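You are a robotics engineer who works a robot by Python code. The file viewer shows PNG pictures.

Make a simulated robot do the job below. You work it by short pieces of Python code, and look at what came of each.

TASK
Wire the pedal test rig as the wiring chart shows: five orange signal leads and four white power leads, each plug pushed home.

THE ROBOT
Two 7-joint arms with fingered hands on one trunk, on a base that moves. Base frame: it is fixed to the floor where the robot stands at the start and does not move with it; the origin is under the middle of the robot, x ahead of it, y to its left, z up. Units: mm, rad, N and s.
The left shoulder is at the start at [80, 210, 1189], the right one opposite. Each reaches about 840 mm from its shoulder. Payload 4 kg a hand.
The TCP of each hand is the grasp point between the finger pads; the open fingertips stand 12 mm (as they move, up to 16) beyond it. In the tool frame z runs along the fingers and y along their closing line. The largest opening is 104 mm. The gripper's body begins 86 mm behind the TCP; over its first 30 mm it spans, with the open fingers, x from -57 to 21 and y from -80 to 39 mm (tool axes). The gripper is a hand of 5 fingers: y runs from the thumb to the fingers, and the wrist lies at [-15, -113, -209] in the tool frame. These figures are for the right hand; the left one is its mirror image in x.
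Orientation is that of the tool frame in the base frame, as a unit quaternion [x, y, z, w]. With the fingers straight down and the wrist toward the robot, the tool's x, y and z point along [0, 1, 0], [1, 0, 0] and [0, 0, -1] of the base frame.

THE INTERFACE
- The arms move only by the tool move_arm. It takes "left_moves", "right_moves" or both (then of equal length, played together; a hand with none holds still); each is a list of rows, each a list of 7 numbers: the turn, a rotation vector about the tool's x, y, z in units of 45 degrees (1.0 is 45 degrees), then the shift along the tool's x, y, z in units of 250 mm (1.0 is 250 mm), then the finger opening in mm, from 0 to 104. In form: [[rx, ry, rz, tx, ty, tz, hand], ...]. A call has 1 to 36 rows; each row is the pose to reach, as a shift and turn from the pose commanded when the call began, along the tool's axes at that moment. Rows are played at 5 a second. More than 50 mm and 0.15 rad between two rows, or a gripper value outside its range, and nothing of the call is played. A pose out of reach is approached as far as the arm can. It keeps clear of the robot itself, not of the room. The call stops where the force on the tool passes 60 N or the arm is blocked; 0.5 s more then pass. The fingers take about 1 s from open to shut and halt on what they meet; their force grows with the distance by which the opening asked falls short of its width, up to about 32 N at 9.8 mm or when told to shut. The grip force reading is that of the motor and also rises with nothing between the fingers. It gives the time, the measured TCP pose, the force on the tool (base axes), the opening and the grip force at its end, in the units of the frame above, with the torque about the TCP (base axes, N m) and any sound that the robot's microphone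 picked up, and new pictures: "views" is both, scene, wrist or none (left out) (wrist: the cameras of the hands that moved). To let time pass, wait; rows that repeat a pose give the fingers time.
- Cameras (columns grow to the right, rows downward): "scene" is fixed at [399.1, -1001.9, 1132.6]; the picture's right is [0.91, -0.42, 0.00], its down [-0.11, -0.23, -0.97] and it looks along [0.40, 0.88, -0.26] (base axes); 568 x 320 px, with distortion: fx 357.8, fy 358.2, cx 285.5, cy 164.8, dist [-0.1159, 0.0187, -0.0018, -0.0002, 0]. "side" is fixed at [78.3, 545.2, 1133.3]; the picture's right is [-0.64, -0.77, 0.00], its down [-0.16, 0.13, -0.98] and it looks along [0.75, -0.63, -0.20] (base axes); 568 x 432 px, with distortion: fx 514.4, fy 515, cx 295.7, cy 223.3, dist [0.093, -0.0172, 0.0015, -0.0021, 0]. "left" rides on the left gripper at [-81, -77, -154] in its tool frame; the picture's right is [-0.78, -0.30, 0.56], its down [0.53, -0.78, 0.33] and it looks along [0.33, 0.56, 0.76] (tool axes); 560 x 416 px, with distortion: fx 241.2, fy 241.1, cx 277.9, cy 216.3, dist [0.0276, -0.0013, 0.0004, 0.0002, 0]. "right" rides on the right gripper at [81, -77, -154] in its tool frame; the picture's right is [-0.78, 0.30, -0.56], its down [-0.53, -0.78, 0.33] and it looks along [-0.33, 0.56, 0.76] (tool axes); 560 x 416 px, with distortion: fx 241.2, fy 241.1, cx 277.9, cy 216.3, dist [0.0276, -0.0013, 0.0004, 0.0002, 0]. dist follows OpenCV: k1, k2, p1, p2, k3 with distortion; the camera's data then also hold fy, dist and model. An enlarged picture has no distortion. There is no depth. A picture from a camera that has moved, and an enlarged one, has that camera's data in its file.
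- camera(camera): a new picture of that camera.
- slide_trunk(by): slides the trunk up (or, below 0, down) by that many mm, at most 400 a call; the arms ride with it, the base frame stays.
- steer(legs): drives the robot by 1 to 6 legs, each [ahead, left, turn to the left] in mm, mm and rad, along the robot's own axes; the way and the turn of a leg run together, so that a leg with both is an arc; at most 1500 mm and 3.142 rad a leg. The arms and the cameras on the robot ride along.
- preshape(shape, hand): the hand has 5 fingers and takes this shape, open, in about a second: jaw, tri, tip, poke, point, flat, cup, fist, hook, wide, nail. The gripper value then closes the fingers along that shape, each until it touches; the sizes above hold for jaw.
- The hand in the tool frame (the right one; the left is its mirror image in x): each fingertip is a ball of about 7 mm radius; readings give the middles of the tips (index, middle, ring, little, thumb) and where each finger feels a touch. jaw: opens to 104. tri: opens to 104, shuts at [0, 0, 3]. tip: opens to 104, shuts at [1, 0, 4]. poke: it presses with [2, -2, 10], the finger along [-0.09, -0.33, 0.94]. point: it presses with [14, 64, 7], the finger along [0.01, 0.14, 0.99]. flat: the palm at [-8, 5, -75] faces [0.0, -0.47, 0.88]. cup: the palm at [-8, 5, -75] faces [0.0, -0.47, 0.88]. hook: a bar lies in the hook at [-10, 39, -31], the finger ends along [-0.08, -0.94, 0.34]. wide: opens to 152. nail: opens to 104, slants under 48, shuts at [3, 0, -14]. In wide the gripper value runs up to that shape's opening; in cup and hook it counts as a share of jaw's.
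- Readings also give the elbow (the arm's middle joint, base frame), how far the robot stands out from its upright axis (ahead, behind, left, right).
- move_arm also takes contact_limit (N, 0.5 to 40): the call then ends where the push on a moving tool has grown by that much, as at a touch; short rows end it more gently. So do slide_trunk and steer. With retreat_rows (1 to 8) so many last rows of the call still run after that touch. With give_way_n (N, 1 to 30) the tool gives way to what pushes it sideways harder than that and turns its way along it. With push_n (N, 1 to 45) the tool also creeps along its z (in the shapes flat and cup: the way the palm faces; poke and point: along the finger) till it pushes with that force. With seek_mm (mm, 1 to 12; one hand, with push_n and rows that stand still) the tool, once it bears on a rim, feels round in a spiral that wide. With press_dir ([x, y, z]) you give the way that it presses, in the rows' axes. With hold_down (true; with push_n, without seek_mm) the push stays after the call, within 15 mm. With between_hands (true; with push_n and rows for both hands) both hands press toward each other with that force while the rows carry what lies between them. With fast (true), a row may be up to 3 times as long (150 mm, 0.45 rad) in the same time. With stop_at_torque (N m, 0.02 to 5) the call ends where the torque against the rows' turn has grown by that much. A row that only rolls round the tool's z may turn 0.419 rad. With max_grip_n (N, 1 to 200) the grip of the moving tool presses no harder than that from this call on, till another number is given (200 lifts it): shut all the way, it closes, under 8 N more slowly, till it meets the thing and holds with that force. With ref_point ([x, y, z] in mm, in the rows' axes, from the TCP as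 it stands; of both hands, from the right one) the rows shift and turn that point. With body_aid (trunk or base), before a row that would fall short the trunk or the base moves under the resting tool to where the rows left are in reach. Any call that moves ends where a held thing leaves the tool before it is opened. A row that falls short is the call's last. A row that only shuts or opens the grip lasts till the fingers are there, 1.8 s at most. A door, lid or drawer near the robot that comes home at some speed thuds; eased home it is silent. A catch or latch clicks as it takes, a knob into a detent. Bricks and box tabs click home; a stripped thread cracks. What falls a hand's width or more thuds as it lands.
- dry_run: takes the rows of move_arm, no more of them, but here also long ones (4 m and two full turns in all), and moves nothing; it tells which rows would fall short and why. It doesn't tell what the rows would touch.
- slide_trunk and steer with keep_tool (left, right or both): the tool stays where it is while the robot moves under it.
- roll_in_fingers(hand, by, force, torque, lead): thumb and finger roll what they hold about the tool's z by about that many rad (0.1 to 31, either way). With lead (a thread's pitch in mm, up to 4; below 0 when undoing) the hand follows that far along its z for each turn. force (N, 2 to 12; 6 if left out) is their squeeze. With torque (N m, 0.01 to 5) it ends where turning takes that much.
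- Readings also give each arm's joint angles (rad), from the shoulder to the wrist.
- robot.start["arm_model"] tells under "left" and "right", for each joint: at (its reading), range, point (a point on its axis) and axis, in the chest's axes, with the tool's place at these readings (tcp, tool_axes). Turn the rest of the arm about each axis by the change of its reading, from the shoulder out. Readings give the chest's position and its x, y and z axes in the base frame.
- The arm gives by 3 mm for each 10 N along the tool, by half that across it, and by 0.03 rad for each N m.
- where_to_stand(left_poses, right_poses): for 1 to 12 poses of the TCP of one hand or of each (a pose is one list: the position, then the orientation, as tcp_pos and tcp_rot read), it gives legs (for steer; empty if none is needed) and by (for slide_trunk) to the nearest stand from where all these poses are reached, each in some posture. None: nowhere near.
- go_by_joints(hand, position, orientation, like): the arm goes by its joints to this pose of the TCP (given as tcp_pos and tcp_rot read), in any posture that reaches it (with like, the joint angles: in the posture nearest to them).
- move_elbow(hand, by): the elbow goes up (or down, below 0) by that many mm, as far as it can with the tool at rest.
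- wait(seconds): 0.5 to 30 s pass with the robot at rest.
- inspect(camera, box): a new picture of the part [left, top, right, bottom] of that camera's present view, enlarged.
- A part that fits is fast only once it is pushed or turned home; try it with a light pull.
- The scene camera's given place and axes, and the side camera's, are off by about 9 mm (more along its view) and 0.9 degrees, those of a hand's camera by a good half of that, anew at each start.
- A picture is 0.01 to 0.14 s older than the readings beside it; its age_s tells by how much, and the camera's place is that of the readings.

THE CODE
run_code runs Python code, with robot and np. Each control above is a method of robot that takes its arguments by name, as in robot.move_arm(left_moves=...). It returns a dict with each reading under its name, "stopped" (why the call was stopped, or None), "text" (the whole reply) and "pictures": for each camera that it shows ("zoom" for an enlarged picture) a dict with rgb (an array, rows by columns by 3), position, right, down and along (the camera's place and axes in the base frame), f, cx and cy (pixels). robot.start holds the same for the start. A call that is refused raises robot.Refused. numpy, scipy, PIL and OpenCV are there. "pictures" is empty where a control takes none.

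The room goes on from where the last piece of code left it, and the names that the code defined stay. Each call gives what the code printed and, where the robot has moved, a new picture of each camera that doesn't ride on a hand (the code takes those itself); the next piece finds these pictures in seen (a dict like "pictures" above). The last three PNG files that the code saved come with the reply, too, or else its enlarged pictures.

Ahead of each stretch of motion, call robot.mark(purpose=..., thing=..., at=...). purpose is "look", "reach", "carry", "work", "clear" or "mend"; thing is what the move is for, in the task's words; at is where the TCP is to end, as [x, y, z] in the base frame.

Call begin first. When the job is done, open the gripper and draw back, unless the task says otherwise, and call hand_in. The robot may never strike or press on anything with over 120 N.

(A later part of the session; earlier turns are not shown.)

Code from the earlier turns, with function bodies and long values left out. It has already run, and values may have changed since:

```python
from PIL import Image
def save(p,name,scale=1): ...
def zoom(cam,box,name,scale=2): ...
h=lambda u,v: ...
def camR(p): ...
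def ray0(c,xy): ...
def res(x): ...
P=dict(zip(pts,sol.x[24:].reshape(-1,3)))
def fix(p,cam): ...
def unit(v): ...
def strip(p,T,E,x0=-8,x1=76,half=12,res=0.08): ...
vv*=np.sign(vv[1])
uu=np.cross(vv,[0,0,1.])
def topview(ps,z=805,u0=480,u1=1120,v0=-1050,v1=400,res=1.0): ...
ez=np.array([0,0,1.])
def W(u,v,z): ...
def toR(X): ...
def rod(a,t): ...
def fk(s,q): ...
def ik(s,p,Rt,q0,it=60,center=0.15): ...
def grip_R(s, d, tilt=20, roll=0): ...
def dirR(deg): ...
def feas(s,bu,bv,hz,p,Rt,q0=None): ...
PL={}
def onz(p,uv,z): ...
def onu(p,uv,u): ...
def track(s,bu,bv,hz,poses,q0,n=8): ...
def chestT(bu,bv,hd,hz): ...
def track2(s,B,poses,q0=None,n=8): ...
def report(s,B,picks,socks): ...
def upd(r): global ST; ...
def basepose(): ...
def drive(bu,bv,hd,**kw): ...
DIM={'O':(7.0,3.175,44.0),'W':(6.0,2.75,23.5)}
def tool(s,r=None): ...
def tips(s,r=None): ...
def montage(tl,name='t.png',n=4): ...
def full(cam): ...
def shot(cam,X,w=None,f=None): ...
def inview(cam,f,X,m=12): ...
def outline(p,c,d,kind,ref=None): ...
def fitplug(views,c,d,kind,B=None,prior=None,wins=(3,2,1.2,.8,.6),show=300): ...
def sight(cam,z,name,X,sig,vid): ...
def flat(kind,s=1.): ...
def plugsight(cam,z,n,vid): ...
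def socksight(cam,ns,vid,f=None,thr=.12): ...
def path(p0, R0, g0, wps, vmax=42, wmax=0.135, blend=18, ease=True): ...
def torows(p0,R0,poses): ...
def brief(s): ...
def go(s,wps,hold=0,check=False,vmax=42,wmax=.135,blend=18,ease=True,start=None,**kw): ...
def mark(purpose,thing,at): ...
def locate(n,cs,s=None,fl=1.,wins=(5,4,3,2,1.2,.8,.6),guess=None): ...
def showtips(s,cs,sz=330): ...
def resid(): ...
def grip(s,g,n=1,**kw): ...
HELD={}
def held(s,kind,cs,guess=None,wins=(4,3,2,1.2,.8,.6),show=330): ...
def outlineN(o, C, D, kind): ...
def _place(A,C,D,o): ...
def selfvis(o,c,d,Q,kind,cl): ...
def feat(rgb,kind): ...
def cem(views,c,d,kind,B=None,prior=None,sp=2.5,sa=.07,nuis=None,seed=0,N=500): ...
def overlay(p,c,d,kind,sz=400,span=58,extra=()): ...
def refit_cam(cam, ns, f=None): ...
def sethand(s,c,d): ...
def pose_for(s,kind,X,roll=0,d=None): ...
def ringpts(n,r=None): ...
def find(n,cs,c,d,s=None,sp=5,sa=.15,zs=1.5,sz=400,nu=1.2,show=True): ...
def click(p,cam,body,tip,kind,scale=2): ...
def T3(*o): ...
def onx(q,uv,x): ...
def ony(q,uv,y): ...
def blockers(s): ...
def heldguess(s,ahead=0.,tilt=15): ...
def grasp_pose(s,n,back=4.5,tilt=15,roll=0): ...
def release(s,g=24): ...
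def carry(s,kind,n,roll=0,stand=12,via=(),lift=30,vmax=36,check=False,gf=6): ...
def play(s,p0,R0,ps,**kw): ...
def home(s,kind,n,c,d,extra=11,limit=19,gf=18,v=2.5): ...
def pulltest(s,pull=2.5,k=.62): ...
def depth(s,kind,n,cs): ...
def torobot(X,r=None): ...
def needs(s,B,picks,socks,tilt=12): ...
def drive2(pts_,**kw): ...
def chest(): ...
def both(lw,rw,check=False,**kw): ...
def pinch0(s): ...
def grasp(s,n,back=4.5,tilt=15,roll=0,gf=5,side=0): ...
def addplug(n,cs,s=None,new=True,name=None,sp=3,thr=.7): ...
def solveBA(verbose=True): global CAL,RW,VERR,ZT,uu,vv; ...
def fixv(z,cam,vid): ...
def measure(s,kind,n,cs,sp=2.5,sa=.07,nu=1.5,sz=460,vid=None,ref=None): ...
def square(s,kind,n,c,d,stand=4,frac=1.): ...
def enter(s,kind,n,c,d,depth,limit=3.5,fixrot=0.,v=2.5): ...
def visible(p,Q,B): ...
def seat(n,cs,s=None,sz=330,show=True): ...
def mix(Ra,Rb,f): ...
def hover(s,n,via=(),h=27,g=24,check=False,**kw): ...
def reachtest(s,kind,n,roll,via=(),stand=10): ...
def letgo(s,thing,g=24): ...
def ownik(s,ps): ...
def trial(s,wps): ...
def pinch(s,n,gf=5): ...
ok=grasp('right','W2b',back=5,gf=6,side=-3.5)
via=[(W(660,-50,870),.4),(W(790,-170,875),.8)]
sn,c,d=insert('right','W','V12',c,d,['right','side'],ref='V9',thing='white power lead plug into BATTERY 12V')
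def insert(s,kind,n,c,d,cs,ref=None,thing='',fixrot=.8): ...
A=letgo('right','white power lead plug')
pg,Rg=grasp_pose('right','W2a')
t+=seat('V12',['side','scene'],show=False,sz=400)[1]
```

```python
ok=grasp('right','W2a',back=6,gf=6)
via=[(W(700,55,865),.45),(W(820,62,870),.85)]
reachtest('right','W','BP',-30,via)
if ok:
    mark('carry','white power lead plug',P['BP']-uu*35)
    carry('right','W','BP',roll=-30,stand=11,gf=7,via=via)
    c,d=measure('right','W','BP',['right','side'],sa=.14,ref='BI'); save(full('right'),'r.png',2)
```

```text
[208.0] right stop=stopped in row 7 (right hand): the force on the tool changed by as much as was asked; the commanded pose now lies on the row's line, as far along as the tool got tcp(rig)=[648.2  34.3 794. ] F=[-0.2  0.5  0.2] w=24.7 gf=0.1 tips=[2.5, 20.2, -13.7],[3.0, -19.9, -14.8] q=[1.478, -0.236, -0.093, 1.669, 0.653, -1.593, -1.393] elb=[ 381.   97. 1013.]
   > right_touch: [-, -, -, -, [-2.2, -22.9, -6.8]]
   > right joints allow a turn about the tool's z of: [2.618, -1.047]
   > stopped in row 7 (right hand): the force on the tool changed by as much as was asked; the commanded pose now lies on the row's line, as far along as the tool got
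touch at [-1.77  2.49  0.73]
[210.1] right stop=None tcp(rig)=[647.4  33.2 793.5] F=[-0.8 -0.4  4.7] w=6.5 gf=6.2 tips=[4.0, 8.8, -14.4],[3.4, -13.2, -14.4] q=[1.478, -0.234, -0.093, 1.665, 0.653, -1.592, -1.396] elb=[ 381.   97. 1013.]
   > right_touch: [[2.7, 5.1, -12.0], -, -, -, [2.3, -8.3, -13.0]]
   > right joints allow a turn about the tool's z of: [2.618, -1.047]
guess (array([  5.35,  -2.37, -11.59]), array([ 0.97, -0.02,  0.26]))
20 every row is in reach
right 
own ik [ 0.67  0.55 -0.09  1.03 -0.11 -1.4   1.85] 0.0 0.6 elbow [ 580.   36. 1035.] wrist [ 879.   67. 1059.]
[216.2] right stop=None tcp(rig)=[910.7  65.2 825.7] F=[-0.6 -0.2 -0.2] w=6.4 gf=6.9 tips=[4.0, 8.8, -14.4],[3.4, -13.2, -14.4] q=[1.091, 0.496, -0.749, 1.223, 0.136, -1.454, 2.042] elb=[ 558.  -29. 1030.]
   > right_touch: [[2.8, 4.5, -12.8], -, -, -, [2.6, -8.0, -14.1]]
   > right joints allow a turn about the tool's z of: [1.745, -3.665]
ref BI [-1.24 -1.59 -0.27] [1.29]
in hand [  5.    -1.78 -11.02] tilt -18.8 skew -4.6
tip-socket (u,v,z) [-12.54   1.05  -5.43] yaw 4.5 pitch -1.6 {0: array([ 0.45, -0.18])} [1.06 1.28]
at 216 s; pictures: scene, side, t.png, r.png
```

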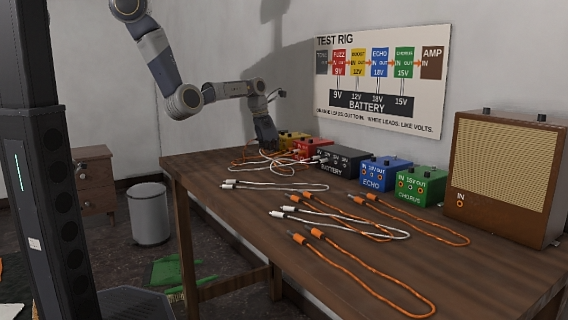

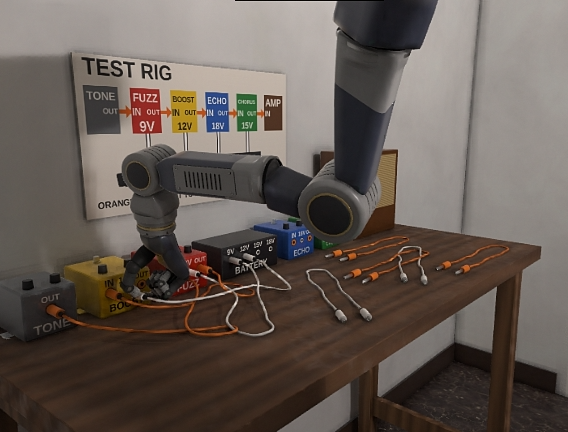

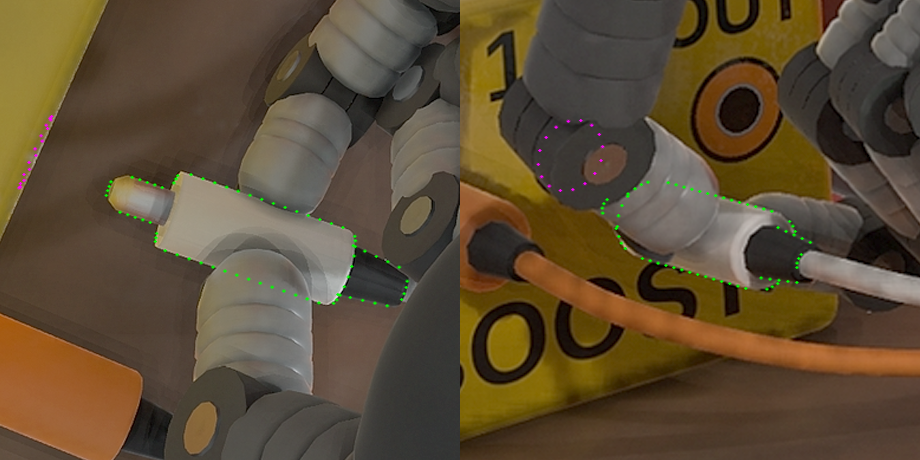

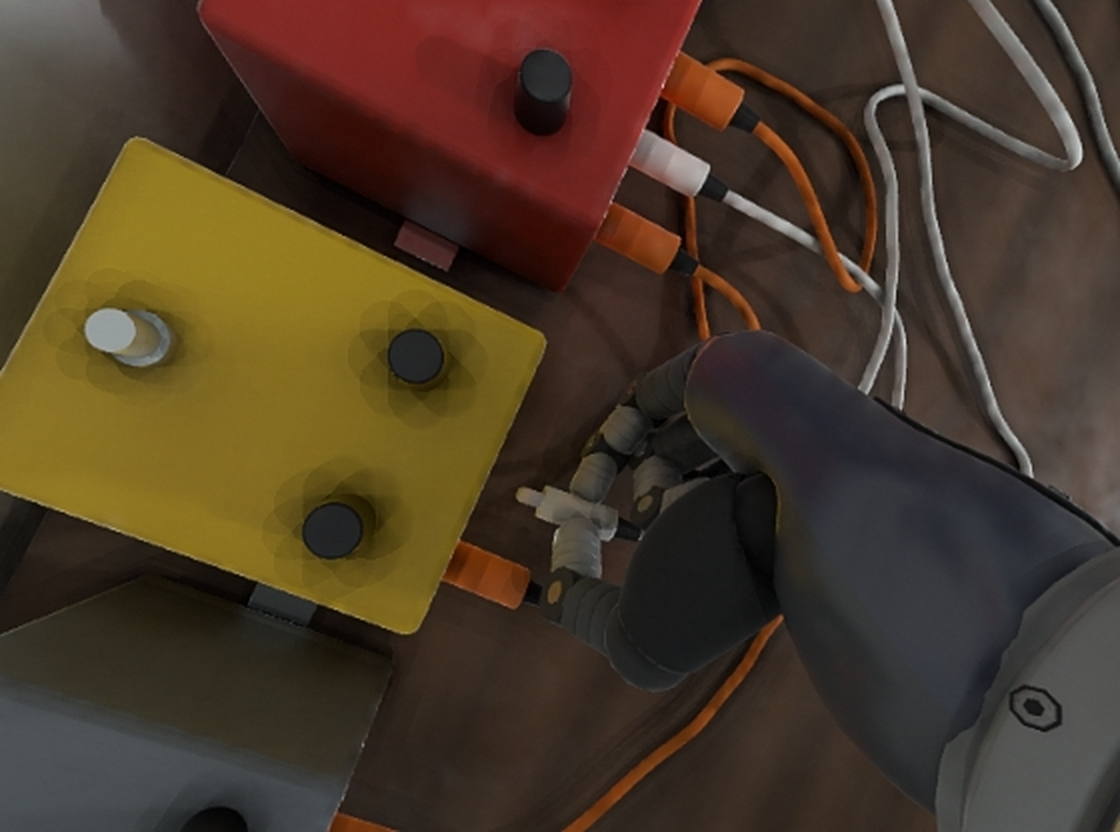

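```python
sn,c,d=insert('right','W','BP',c,d,['right','side'],ref='BI',thing='white power lead plug into BOOST 12V',fixrot=.4)
if sn: pulltest('right',pull=3,k=.72)
gap,_=seat('BP',['side'],'right',sz=460)
```

```text
[218.3] right stop=None tcp(rig)=[928.2  64.1 831.9] F=[-3.3 -0.5  1.1] w=6.3 gf=7.5 tips=[4.0, 8.8, -14.4],[2.0, -13.2, -14.4] q=[1.049, 0.548, -0.728, 1.166, 0.152, -1.452, 2.079] elb=[ 571.  -30. 1035.]
   > right_touch: [[2.9, 4.2, -13.4], -, -, -, [2.2, -6.5, -13.9]]
   > right joints allow a turn about the tool's z of: [1.571, -1.571]
advanced [17.55 -1.11  6.2 ]
ref BI [-1.86 -2.44 -0.29] [1.37]
in hand [  2.32  -2.31 -11.34] tilt -20.8 skew -4.0
tip-socket (u,v,z) [ 2.18  0.14 -0.  ] yaw 3.2 pitch -3.4 {0: array([ 0.59, -0.28])} [1.14 1.38]
lateral [ 0.    1.2  -1.41] remaining 7.4
[220.6] right stop=None tcp(rig)=[938.7  66.1 831.1] F=[-16.6  -0.1   0.3] w=5.1 gf=17.3 tips=[4.0, 8.8, -14.4],[0.0, -11.8, -16.3] q=[1.009, 0.599, -0.712, 1.084, 0.176, -1.426, 2.084] elb=[ 591.  -27. 1042.]
   > right_touch: [[2.9, 4.0, -12.8], -, -, -, [2.4, -7.3, -12.8]]
   > right joints allow a turn about the tool's z of: [1.222, -1.571]
   > heard: snap
advanced [10.46  2.06 -0.8 ]
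[221.6] right stop=None tcp(rig)=[936.9  65.2 831.9] F=[ 3.1  0.2 -1.6] w=4.9 gf=16.4 tips=[3.3, 8.1, -13.3],[3.4, -11.8, -15.1] q=[1.03, 0.567, -0.714, 1.14, 0.155, -1.438, 2.079] elb=[ 580.  -27. 1039.]
   > right_touch: [[2.8, 4.7, -11.5], -, -, -, [3.6, -6.1, -13.2]]
   > right joints allow a turn about the tool's z of: [1.571, -1.571]
BP gap -2.78 [-0.14  0.23] [1.37]
at 222 s; pictures: scene, side, t0.png, t.png
```

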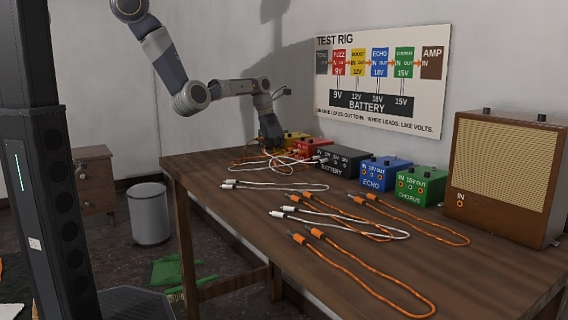

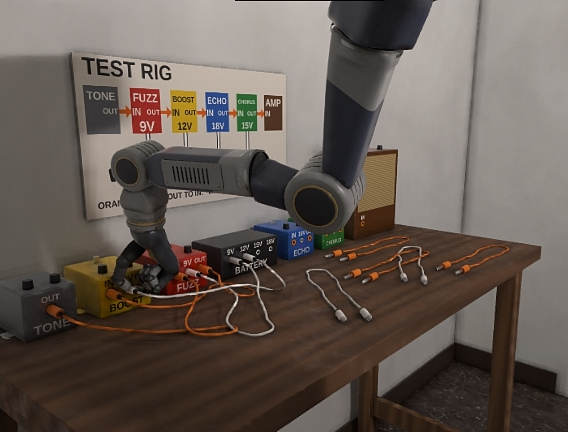

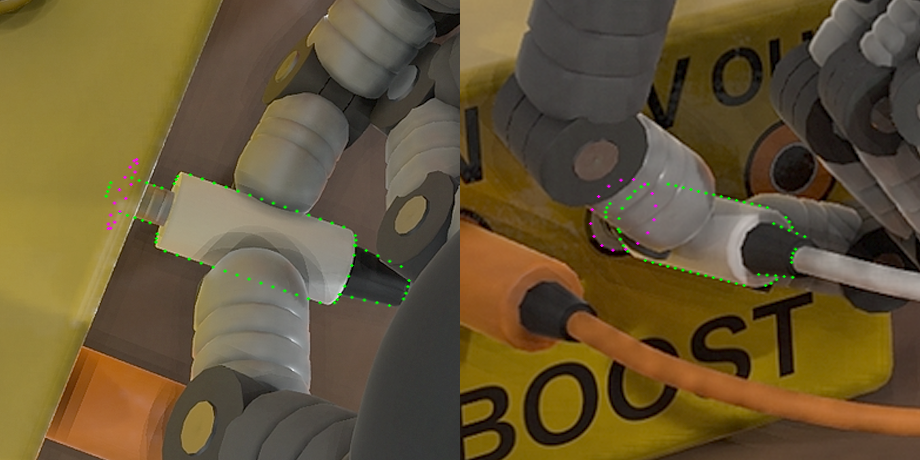

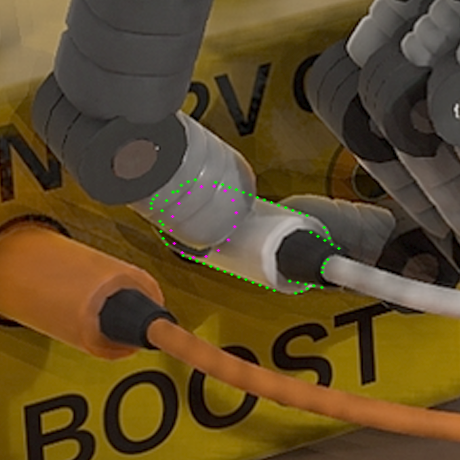

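```python
t=[]
for n in ('O3a','O3b','O4a','O4b','O5a','O5b','W3a','W3b','W4a','W4b'):
    c=P.get(n+'c',PL[n][0]); t+=find(n,['side','scene'],c,unit([PL[n][1][0],PL[n][1][1],0]),sp=2.5,sa=.05,sz=160,show=False)
montage(t,n=10)
for B in ((290,-40,40,110),(300,-70,40,110),(300,-100,35,110)):
    needs('right',B,['O4a','O4b','W3a','W3b'],[('BO',-30),('EI',-10),('V15',-26),('V18',-26),('EP',-30)],15)
for B in ((290,-330,40,110),(290,-330,25,110),(260,-340,35,110),(300,-380,25,110),(270,-300,30,110)):
    needs('right',B,['O3a','O5a','O5b','W3a','W3b','W4b'],[('V15',-26),('EP',-30),('EO',-30),('CI',28),('CP',28),('CO',0),('AI',10)],15)
```

```text
O3a [ 889.18 -469.66  806.65] yaw 88.3 pitch 0.3 moved [ 0.13 -0.33 -0.2 ] {} [0.95 0.87]
O3b [ 845.34 -468.45  806.83] yaw 88.5 pitch 0.4 moved [ 0.03 -0.4  -0.04] {} [1.01 0.98]
O4a [ 762.36 -365.45  806.76] yaw 93.2 pitch 0.7 moved [-0.04 -0.25 -0.06] {} [1.02 0.9 ]
O4b [ 721.45 -369.97  806.66] yaw 96.4 pitch 0.1 moved [ 0.15 -0.14 -0.17] {} [1.04 0.89]
O5a [ 645.63 -551.81  807.01] yaw 90.3 pitch 0.6 moved [-0.1  -0.24  0.13] {} [1.07 0.88]
O5b [ 602.03 -551.73  806.85] yaw 89.6 pitch 0.1 moved [ 0.13 -0.41 -0.05] {} [1.05 0.89]
W3a [ 645.19 -151.42  805.95] yaw 141.9 pitch 0.4 moved [-1.46  1.01 -0.02] {} [1.47 1.23]
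W3b [ 618.24 -186.15  805.96] yaw 141.9 pitch 0.4 moved [-1.35  0.85 -0.14] {} [1.43 1.24]
W4a [ 671.44 -411.29  805.99] yaw 125.2 pitch 0.5 moved [ 0.09 -0.3   0.15] {} [1.31 1.26]
W4b [ 632.39 -425.    805.98] yaw 119.3 pitch 0.6 moved [ 0.07 -0.29  0.12] {} [1.25 1.24]
(290, -40, 40, 110) O4a:0.51 O4b:0.43 W3a:0.36 W3b:0.27 BO-30:0.52 EI-10:0.69 V15-26:0.61 V18-26:0.64 EP-30:0.58
(300, -70, 40, 110) O4a:0.57 O4b:0.46 W3a:0.45 W3b:0.36 BO-30:0.51 EI-10:0.69 V15-26:0.58 V18-26:0.60 EP-30:0.61
(300, -100, 35, 110) O4a:0.62 O4b:0.58 W3a:0.55 W3b:0.47 BO-30:0.51 EI-10:0.66 V15-26:0.55 V18-26:0.58 EP-30:0.65
(290, -330, 40, 110) O3a:0.66 O5a:0.71 O5b:0.66 W3a:0.79 W3b:0.64 W4b:0.62 V15-26:0.48 EP-30:0.54 EO-30:0.55 CI28:0.31 CP28:0.36 CO0:0.61 AI10:0.71
(290, -330, 25, 110) O3a:0.75 O5a:0.73 O5b:0.64 W3a:0.89 W3b:0.76 W4b:0.64 V15-26:0.57 EP-30:0.58 EO-30:0.58 CI28:-4.43 CP28:-4.48 CO0:0.54 AI10:0.69
(260, -340, 35, 110) O3a:0.70 O5a:0.70 O5b:0.69 W3a:0.89 W3b:0.80 W4b:0.70 V15-26:0.58 EP-30:0.59 EO-30:0.59 CI28:0.38 CP28:0.41 CO0:0.59 AI10:0.76
(300, -380, 25, 110) O3a:0.79 O5a:0.58 O5b:0.47 W3a:0.43 W3b:0.83 W4b:0.54 V15-26:0.49 EP-30:0.56 EO-30:0.56 CI28:-4.24 CP28:-4.23 CO0:0.46 AI10:0.58
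(270, -300, 30, 110) O3a:0.70 O5a:0.69 O5b:0.67 W3a:0.90 W3b:0.75 W4b:0.65 V15-26:0.57 EP-30:0.60 EO-30:0.61 CI28:0.41 CP28:0.44 CO0:0.63 AI10:0.81
at 222 s; pictures: t.png
```

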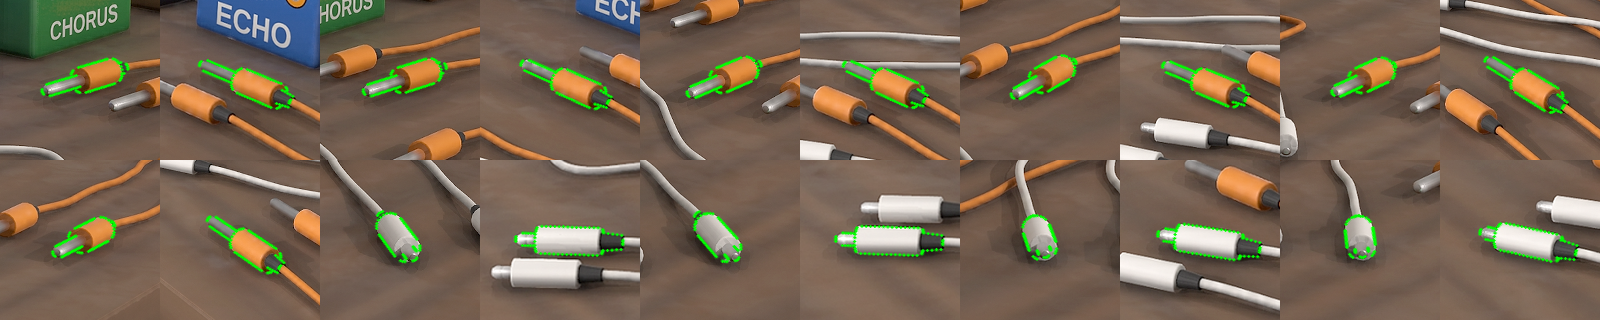

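```python
A=letgo('right','white power lead plug'); pg,Rg=grasp_pose('right','O4b')
go('right',[A,(W(800,-40,900),mix(A[1],Rg,.7),24)],blend=10)
g,t=seat('BP',['side','scene'],show=False,sz=400)
mark('reach','orange signal lead plug',pg)
drive2([(280,-90,36)]); brief('right')
t+=hover('right','O4b'); t+=find('O4a',['right'],*PL['O4a'],'right',zs=.5,sp=2.5,sa=.06,show=False); montage(t); save(full('right'),'r.png',2)
```

```text
[224.1] right stop=None tcp(rig)=[936.7  67.1 832.3] F=[0.4 0.4 0.2] w=24.4 gf=0.0 tips=[2.7, 19.8, -14.2],[1.5, -19.9, -14.7] q=[1.025, 0.572, -0.71, 1.131, 0.159, -1.442, 2.079] elb=[ 583.  -27. 1040.]
   > right joints allow a turn about the tool's z of: [1.396, -1.571]
[227.1] right stop=None tcp(rig)=[797.6 -39.7 898.7] F=[ 0.3  0.4 -0.3] w=24.8 gf=0.0 tips=[2.7, 19.8, -14.2],[1.5, -19.9, -14.7] q=[1.775, 0.03, -0.607, 1.834, 0.361, -1.354, 0.079] elb=[ 432.   36. 1001.]
   > right joints allow a turn about the tool's z of: [1.222, -3.316]
BP gap -0.14 [0.2  0.54] [1.67 1.44]
drive None [283.86 -90.24   0.  ] 36.4
[229.3] right stop=None tcp(rig)=[ 820.5 -309.5  898.7] F=[-0.  -0.7  0.1] w=24.8 gf=0.1 tips=[2.7, 19.8, -14.2],[1.5, -19.9, -14.7] q=[1.773, 0.03, -0.607, 1.834, 0.36, -1.356, 0.08] elb=[ 455. -212.  999.]
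[231.1] right stop=None tcp(rig)=[ 721.2 -375.4  817.8] F=[-0.1 -0.3  0. ] w=24.8 gf=0.0 tips=[2.7, 19.8, -14.2],[1.5, -19.9, -14.7] q=[1.88, 0.007, -0.211, 1.553, 0.691, -1.504, -1.086] elb=[ 464. -197. 1002.]
   > right joints allow a turn about the tool's z of: [2.443, -2.618]
O4b [ 720.77 -369.85  806.84] yaw 96.4 pitch -0.2 moved [-0.69  0.12  0.17] {} [1.17]
O4a [ 762.07 -365.32  806.88] yaw 92.9 pitch 0.1 moved [-0.29  0.13  0.12] {} [1.1]
at 231 s; pictures: scene, side, t.png, r.png
```

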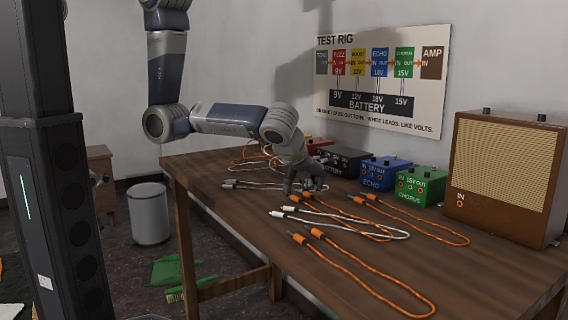

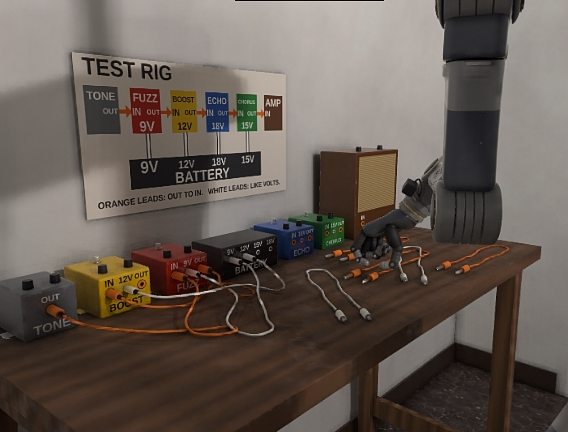

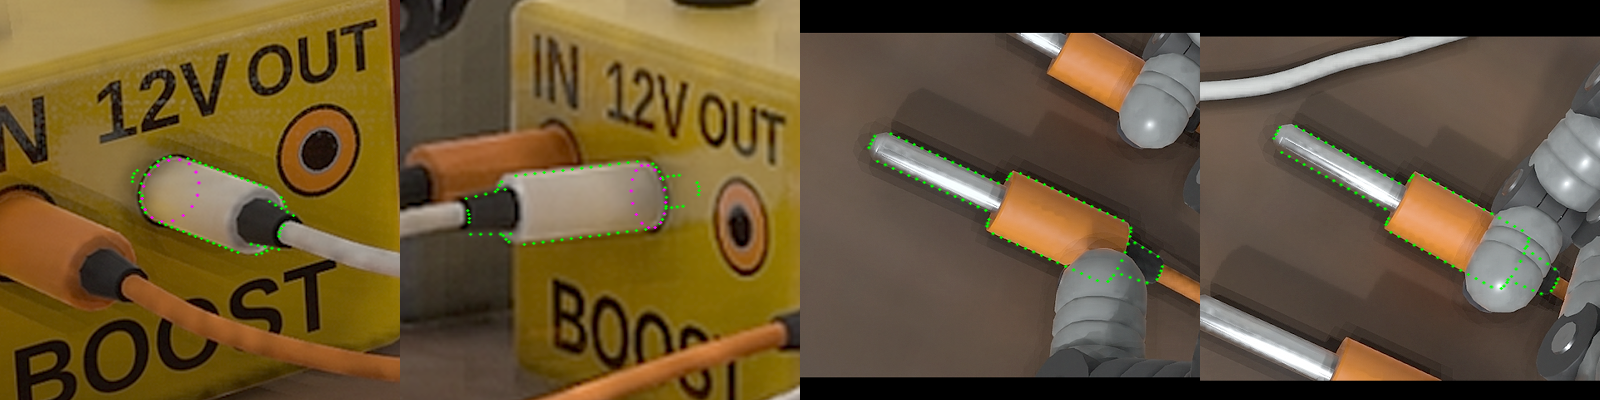

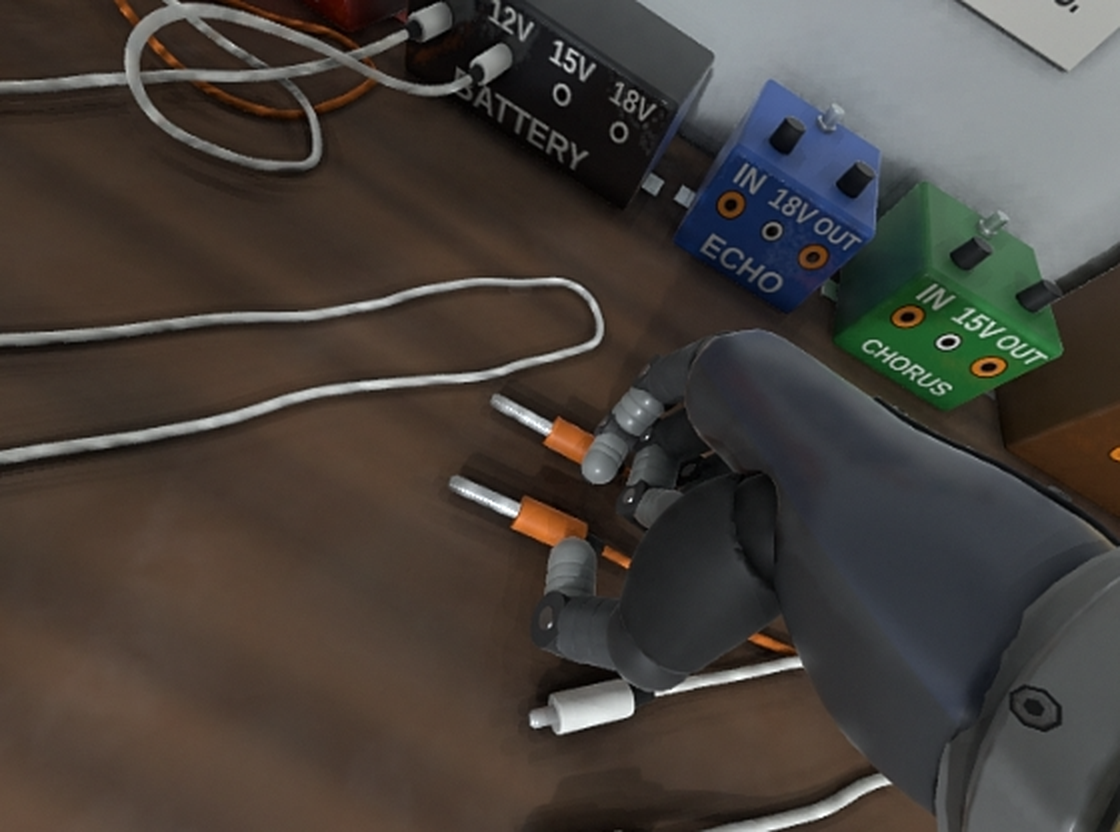

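```python
ok=grasp('right','O4b',back=5,gf=6,side=-4)
via=[(W(790,-378,858),.55)]
reachtest('right','O','EI',-15,via)
if ok:
    mark('carry','orange signal lead plug',P['EI']-uu*60)
    carry('right','O','EI',roll=-15,stand=10,gf=6,via=via)
    c,d=measure('right','O','EI',['right','side','scene'],sa=.1); save(full('right'),'r.png',2)
```

```text
[232.8] right stop=stopped in row 6 (right hand): the force on the tool changed by as much as was asked; the commanded pose now lies on the row's line, as far along as the tool got tcp(rig)=[ 719.4 -375.6  799.6] F=[-1.1  0.1 -0.4] w=24.5 gf=0.0 tips=[2.1, 17.9, -13.9],[1.5, -19.9, -14.7] q=[1.876, -0.01, -0.192, 1.508, 0.695, -1.459, -1.14] elb=[ 459. -193.  999.]
   > right joints allow a turn about the tool's z of: [2.618, -2.618]
   > stopped in row 6 (right hand): the force on the tool changed by as much as was asked; the commanded pose now lies on the row's line, as far along as the tool got
touch at [ 1.11 -1.03  6.33]
NOT AT THE TABLE
16 every row is in reach
right 
own ik [ 0.73  0.45  0.22  1.14 -0.44 -1.22  1.56] 0.0 0.79 elbow [ 582. -221. 1022.] wrist [ 868. -312. 1045.]
at 233 s; pictures: scene, side
```

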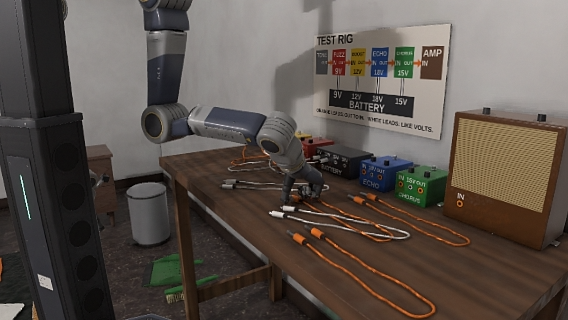

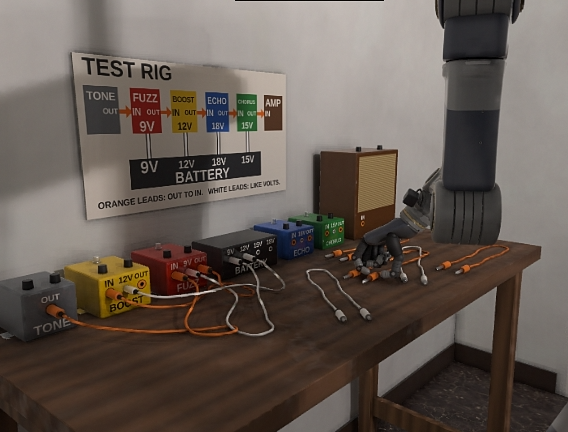

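```python
X=PL['O4b'][0]; save(shot('side',X+uu*15,96),'a.png',2); save(shot('scene',X+uu*15,96),'b.png',2); save(shot('right',X+uu*15,170),'c.png',2)
t=find('O4b',['right'],*PL['O4b'],'right',zs=.5,sp=2.5,sa=.06,show=False)+find('O4a',['right'],*PL['O4a'],'right',zs=.5,sp=2.5,sa=.06,show=False); print(toR(tips('right')))
```

```text
O4b [ 722.41 -369.92  806.69] yaw 96.5 pitch -0.4 moved [ 1.64 -0.08 -0.15] {} [1.18]
O4a [ 764.98 -365.3   806.84] yaw 93.0 pitch 0.2 moved [ 2.91  0.02 -0.04] {} [1.12]
[[ 737.23 -375.14  813.72]
 [ 719.31 -396.16  842.91]
 [ 716.93 -413.85  846.17]
 [ 716.64 -426.12  850.7 ]
 [ 699.74 -380.1   814.04]]
at 233 s; pictures: a.png, b.png, c.png
```

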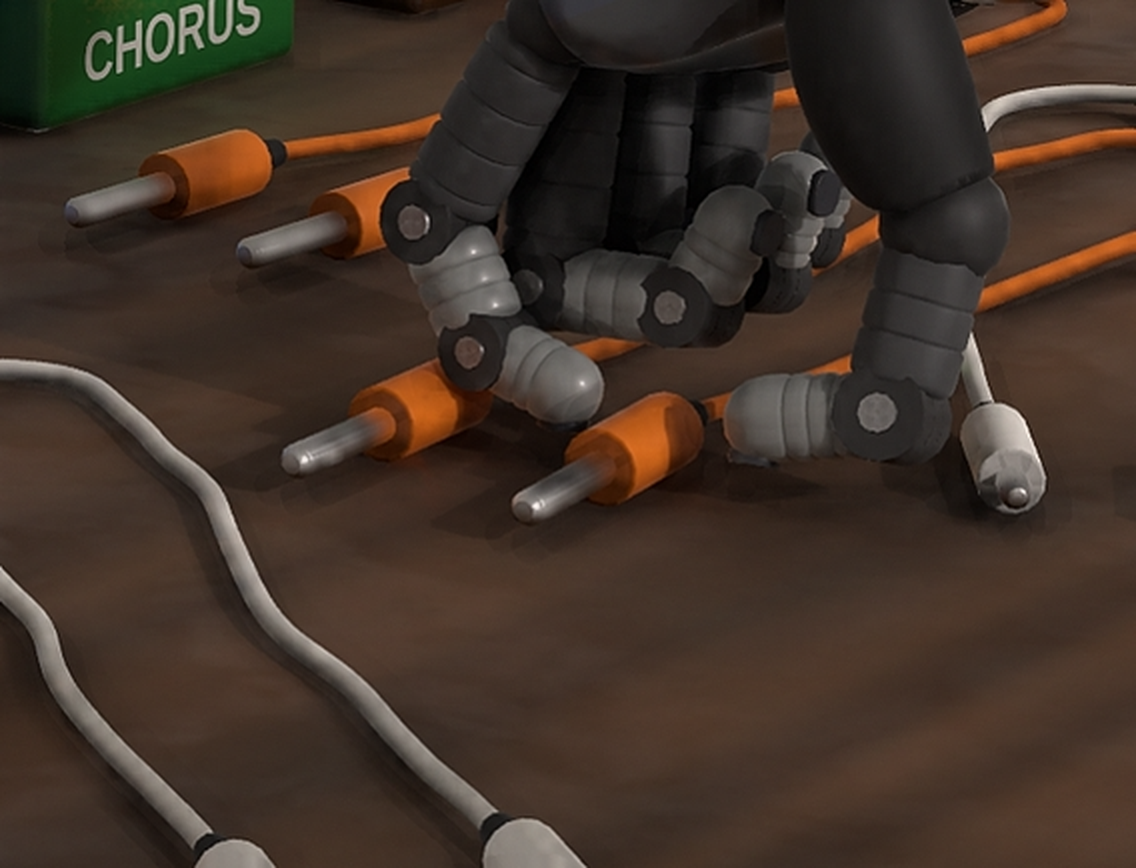

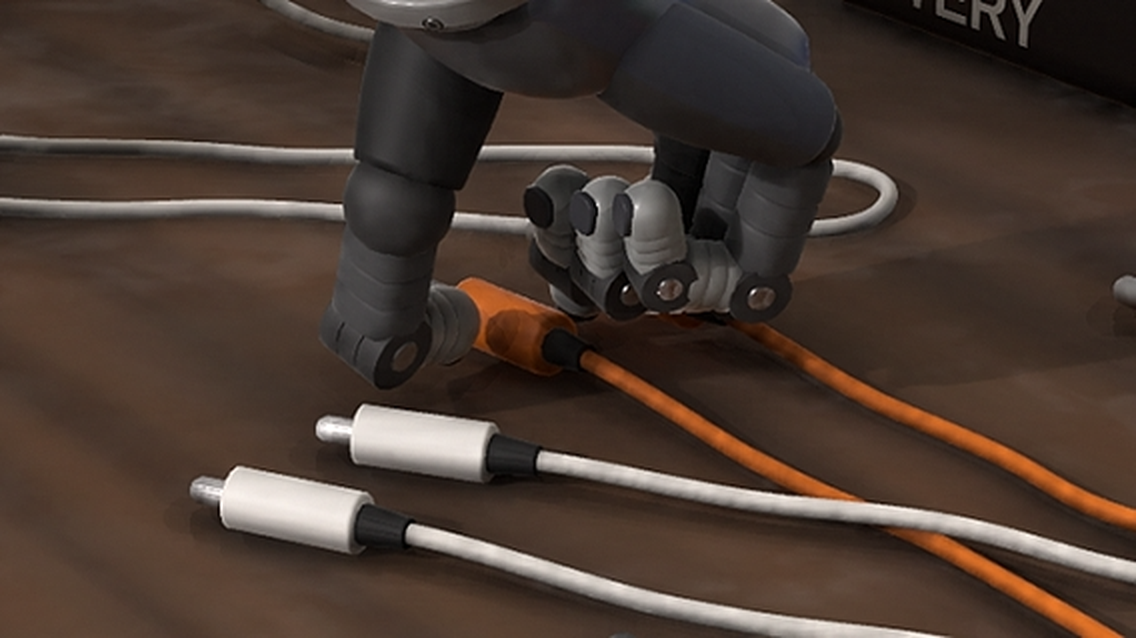

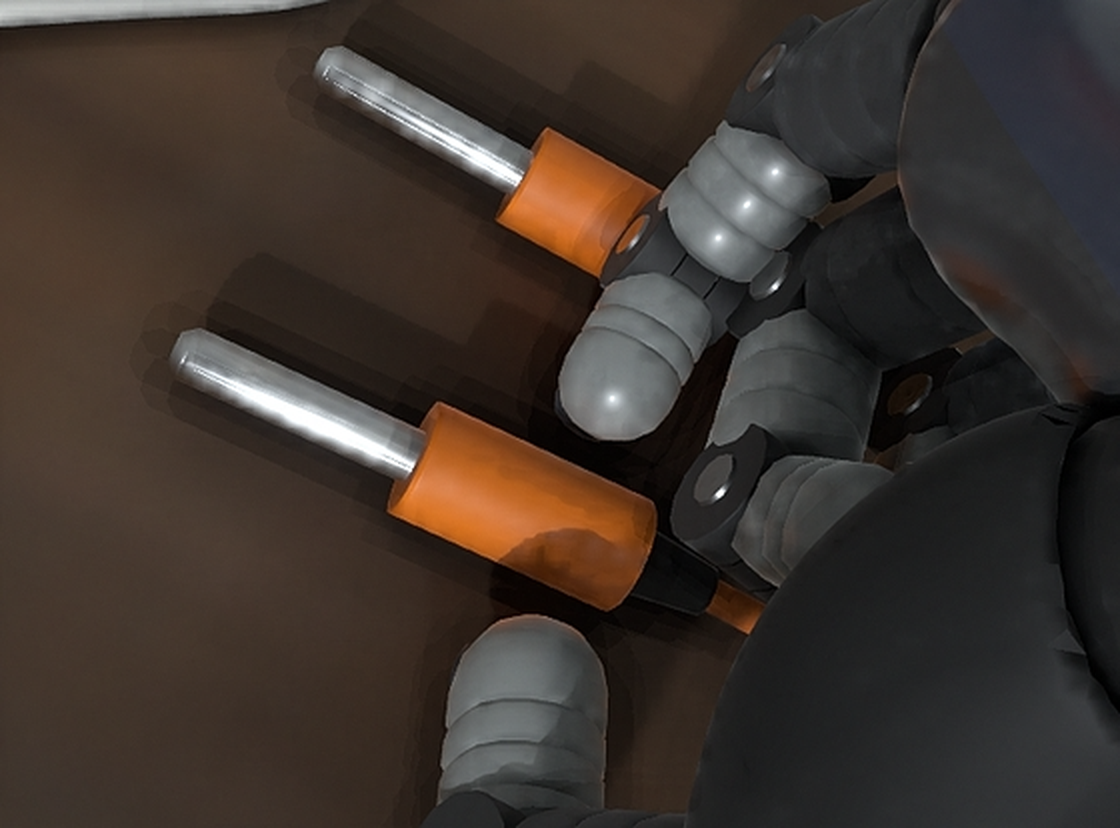

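```python
p,Rt=tool('right'); mark('reach','orange signal lead plug',p-ez*6)
go('right',[(p-Rt[:,1]*3-ez*1.5,Rt,24),(p-Rt[:,1]*3-ez*11,Rt,24)],vmax=3,ease=False,blend=0,contact_limit=4.5)
print(toR(tips('right')[[0,4]]))
if tool('right')[0][2]<795.6:
    ok=pinch('right','O4b',6)
    if ok:
        mark('carry','orange signal lead plug',P['EI']-uu*60)
        carry('right','O','EI',roll=-15,stand=10,gf=6,via=via)
        c,d=measure('right','O','EI',['right','side','scene'],sa=.1); save(full('right'),'r.png',2)
```

```text
[235.0] right stop=stopped in row 5 (right hand): the force on the tool changed by as much as was asked; the commanded pose now lies on the row's line, as far along as the tool got tcp(rig)=[ 715.2 -374.1  792.9] F=[-0.4 -0.1  2. ] w=24.8 gf=0.1 tips=[1.6, 20.5, -13.9],[1.5, -19.9, -14.7] q=[1.876, -0.016, -0.182, 1.491, 0.695, -1.449, -1.161] elb=[ 462. -192.  998.]
   > right_touch: [-, -, -, -, [-2.0, -21.5, -7.3]]
   > right joints allow a turn about the tool's z of: [2.618, -2.443]
   > stopped in row 5 (right hand): the force on the tool changed by as much as was asked; the commanded pose now lies on the row's line, as far along as the tool got
[[ 735.65 -373.84  806.91]
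 [ 695.53 -378.61  807.34]]
[237.4] right stop=None tcp(rig)=[ 715.4 -374.1  792.2] F=[-1.  -0.4  4.4] w=8.8 gf=6.1 tips=[4.1, 9.7, -12.9],[2.9, -13.8, -14.4] q=[1.874, -0.014, -0.182, 1.487, 0.698, -1.445, -1.164] elb=[ 461. -193.  999.]
   > right_touch: [[3.5, 6.6, -12.6], -, -, -, [2.0, -8.7, -12.9]]
   > right joints allow a turn about the tool's z of: [2.618, -2.443]
guess (array([  5.79,  -2.38, -11.46]), array([ 0.97, -0.02,  0.26]))
[242.1] right stop=None tcp(rig)=[ 892.1 -376.9  828.1] F=[ 0.2 -0.6  0.4] w=8.8 gf=2.6 tips=[2.9, 10.6, -12.9],[2.9, -13.8, -14.4] q=[1.143, 0.318, -0.305, 1.34, -0.26, -1.372, 1.525] elb=[ 537. -258. 1007.]
   > right_touch: [[2.9, 5.0, -13.5], -, -, -, [3.6, -9.1, -13.4]]
   > right joints allow a turn about the tool's z of: [1.92, -3.665]
in hand [  8.47   0.73 -10.8 ] tilt -12.4 skew -4.3
tip-socket (u,v,z) [-7.17 -0.88  0.64] yaw 2.1 pitch 2.9 {0: array([2.79, 2.81])} [0.79 0.98 0.4 ]
at 242 s; pictures: scene, side, t.png, r.png
```

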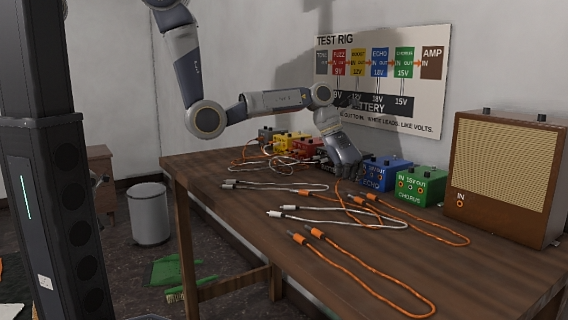

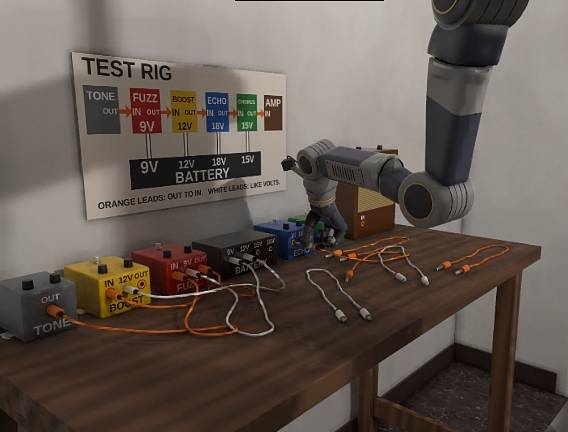

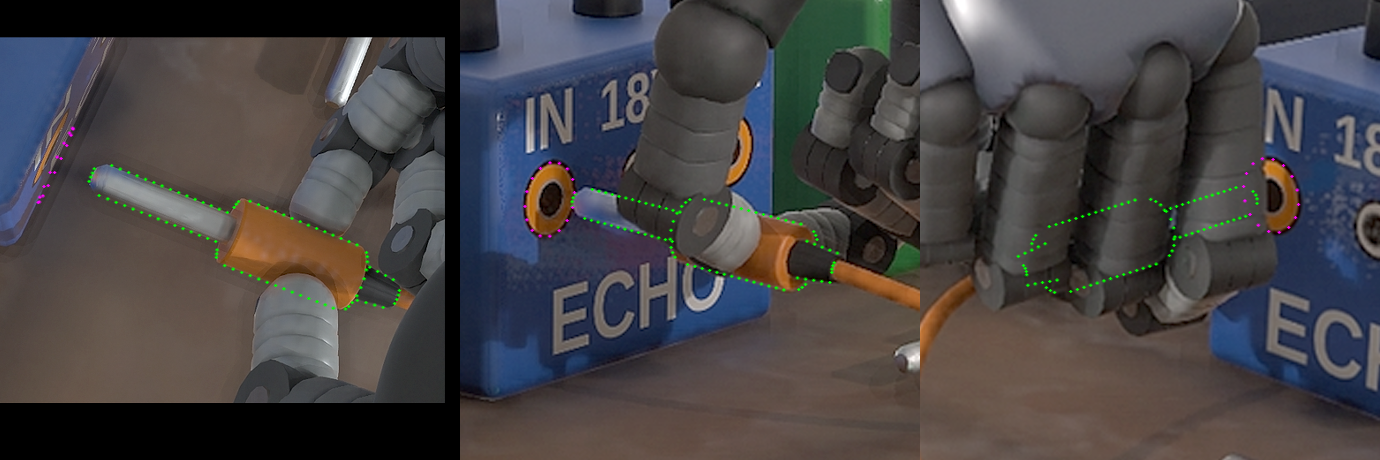

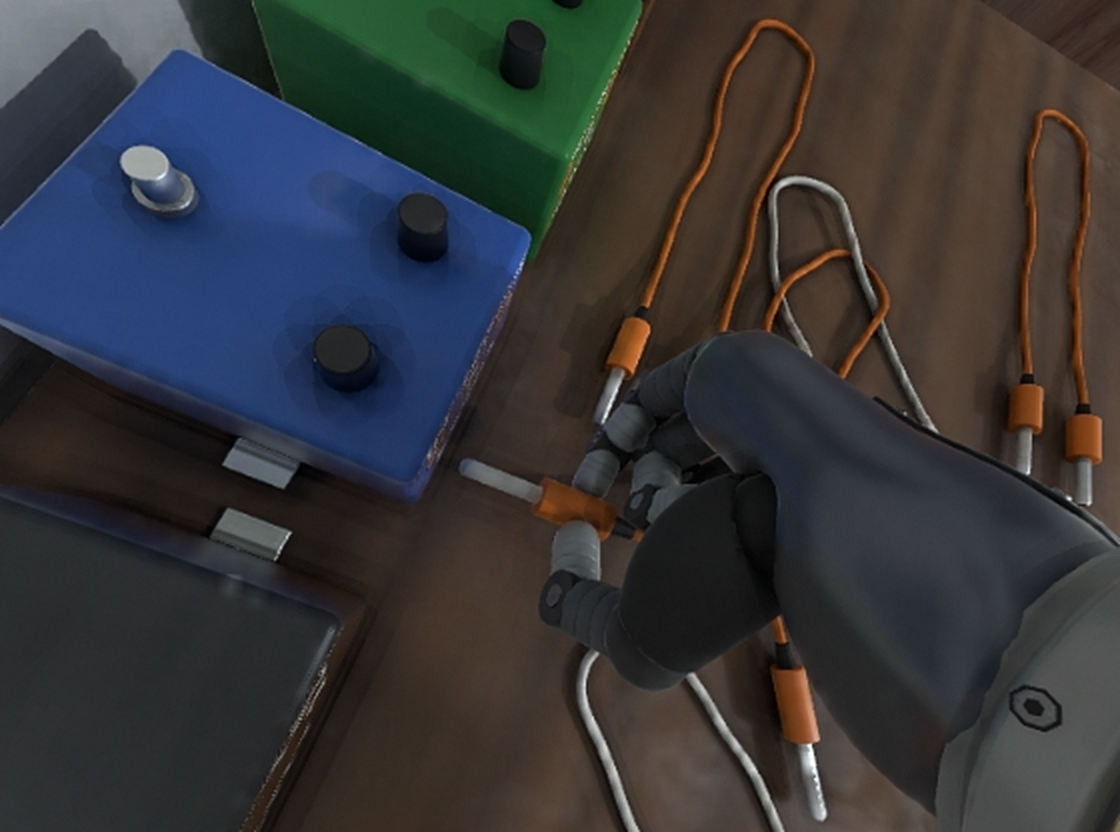

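```python
def measure(s,kind,n,cs,sp=2.5,sa=.07,nu=1.2,sz=460,ref=None):
    p,Rt=tool(s); c=p+Rt@HELD[s][0]; d=Rt@HELD[s][1]; vs_=[]; nuis=[]; zr=None
    if ref: cr,dr,kr=(PL[ref][0],PL[ref][1],ref[0]) if ref in PL else (P[ref]-uu*13.9,uu,'O' if ref[1] in 'IO' else 'W')
    for cam in cs:
        f=full(cam)
        if not inview(cam,f,c): continue
        z=shot(cam,c+d*(20 if kind=='O' else 8),f=f); q=0
        if cam in('left','right'):
            q=nu
            if ref and inview(cam,f,cr): zr=(len(vs_),fix(shot(cam,cr,f=f),cam))
        vs_.append(fix(z,cam)); nuis.append(q)
    if zr:
        dep=unit(cr-zr[1]['position'])
        c2,d2,_,per=cem([zr[1]],cr,dr,kr,B=blockers(s),sp=3,sa=.012,prior=lambda C,D:(((C-cr)@dep)/.5)**2); print('ref',ref,toR(c2-cr),per)
        if per[0]>.7:
            k=np.linalg.norm(c-zr[1]['position'])/np.linalg.norm(cr-zr[1]['position']); vs_[zr[0]]['position']=vs_[zr[0]]['position']-(c2-cr)*(1+k)/2; nuis[zr[0]]=.4
    c,d,nn,per=cem(vs_,c,d,kind,B=blockers(s),nuis=nuis,sp=sp,sa=sa); sethand(s,c,d); tip=c+d*DIM[kind][2]
    print('tip-socket (u,v,z)',toR(tip-P[n]),'yaw',np.degrees(np.arctan2(d@vv,d@uu)).round(1),'pitch',np.degrees(np.arcsin(d[2])).round(1),nn,per)
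    for i in nn: vs_[i]['position']=vs_[i]['position']-(nn[i][0]*vs_[i]['right']+nn[i][1]*vs_[i]['down'])
    montage([overlay(z,c,d,kind,sz,span=70 if kind=='W' else 68,extra=[ringpts(n)]) for z in vs_],n=3)
    return c,d
find('O3a',['side','scene'],*PL['O3a'],sp=2,sa=.04,show=False)
HELD['right']=(np.array([5.8,-2.4,-11.4]),HELD['right'][1])
c,d=measure('right','O','EI',['right','side'],ref='O3a',sz=600)
```

```text
O3a [ 889.21 -469.65  806.68] yaw 88.1 pitch 0.8 moved [0.02 0.   0.03] {} [0.85 0.88]
ref O3a [-1.61 -0.47  0.52] [1.07]
in hand [  6.93  -1.17 -11.22] tilt -12.4 skew -4.4
tip-socket (u,v,z) [-8.71  1.    1.16] yaw 2.2 pitch 3.0 {0: array([0.32, 0.38])} [0.74 0.92]
at 242 s; pictures: t.png
```

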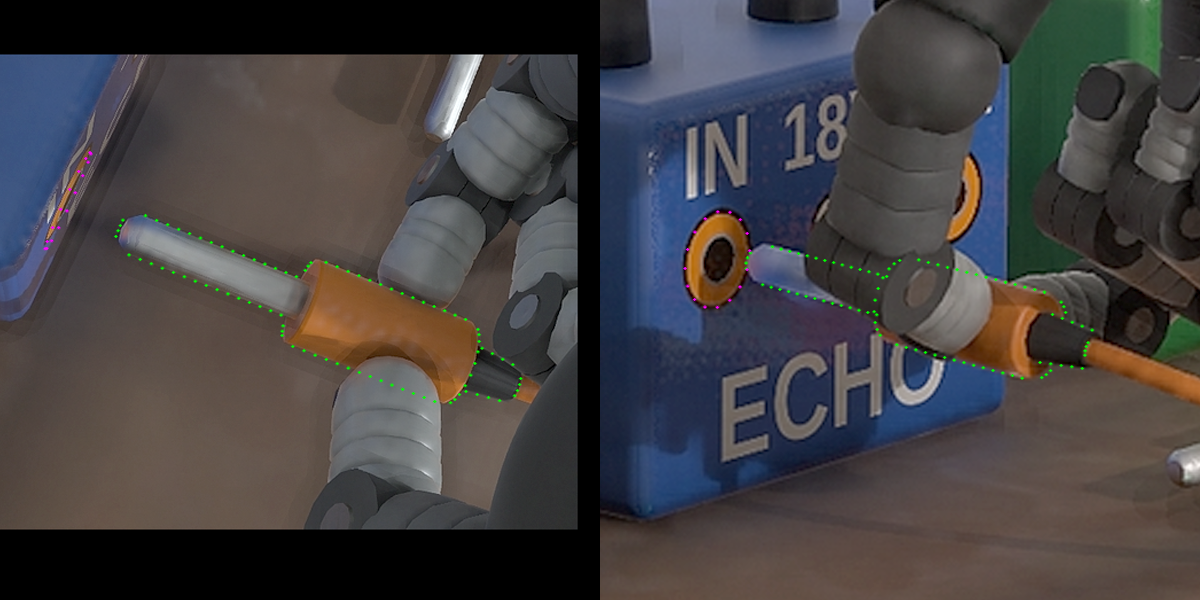

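```python
sn,c,d=insert('right','O','EI',c,d,['right','side'],ref='O3a',thing='orange signal lead plug into ECHO IN')
if sn: pulltest('right',pull=3,k=.74)
gap,_=seat('EI',['side'],'right',sz=460)
```

```text
[244.9] right stop=stopped in row 9 (right hand): the force on the tool changed by as much as was asked; the commanded pose now lies on the row's line, as far along as the tool got tcp(rig)=[ 912.9 -376.6  828. ] F=[-0.2  0.3  0. ] w=6.8 gf=4.7 tips=[3.1, 10.2, -12.8],[2.4, -12.9, -14.7] q=[1.096, 0.415, -0.304, 1.223, -0.251, -1.405, 1.574] elb=[ 563. -266. 1022.]
   > right_touch: [[3.9, 4.7, -12.5], -, -, -, [1.9, -8.2, -14.3]]
   > right joints allow a turn about the tool's z of: [1.571, -3.142]
   > stopped in row 9 (right hand): the force on the tool changed by as much as was asked; the commanded pose now lies on the row's line, as far along as the tool got
advanced [20.81  0.29 -0.1 ]
ref O3a [-1.53 -0.56  0.97] [1.15]
in hand [  4.37  -1.18 -11.01] tilt -11.7 skew -2.9
tip-socket (u,v,z) [10.14 -0.85 -1.22] yaw -0.9 pitch 1.1 {0: array([0.5 , 0.18])} [0.84 1.01]
lateral [0.   0.12 2.13] remaining 19.9
[247.4] right stop=None tcp(rig)=[ 938.8 -376.8  828.9] F=[-11.    0.1   0.9] w=6.7 gf=15.0 tips=[5.1, 9.5, -13.6],[-1.1, -11.9, -15.3] q=[1.052, 0.511, -0.295, 1.093, -0.236, -1.388, 1.609] elb=[ 590. -271. 1027.]
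   > right_touch: [[3.6, 5.2, -12.2], -, -, -, [1.1, -8.3, -14.3]]
   > right joints allow a turn about the tool's z of: [1.047, -2.793]
   > heard: snap
advanced [25.89 -0.22  0.9 ]
[248.4] right stop=None tcp(rig)=[ 936.3 -376.1  829.8] F=[ 4.2 -0.5 -2.6] w=6.3 gf=15.1 tips=[5.1, 9.5, -13.6],[3.2, -12.4, -16.5] q=[1.061, 0.487, -0.293, 1.133, -0.239, -1.389, 1.593] elb=[ 580. -270. 1027.]
   > right_touch: [[4.2, 4.9, -12.3], -, -, -, [4.1, -7.4, -12.8]]
   > right joints allow a turn about the tool's z of: [1.222, -2.967]
EI gap -0.69 [-0.01  0.04] [1.19]
at 248 s; pictures: scene, side, t0.png, t.png
```

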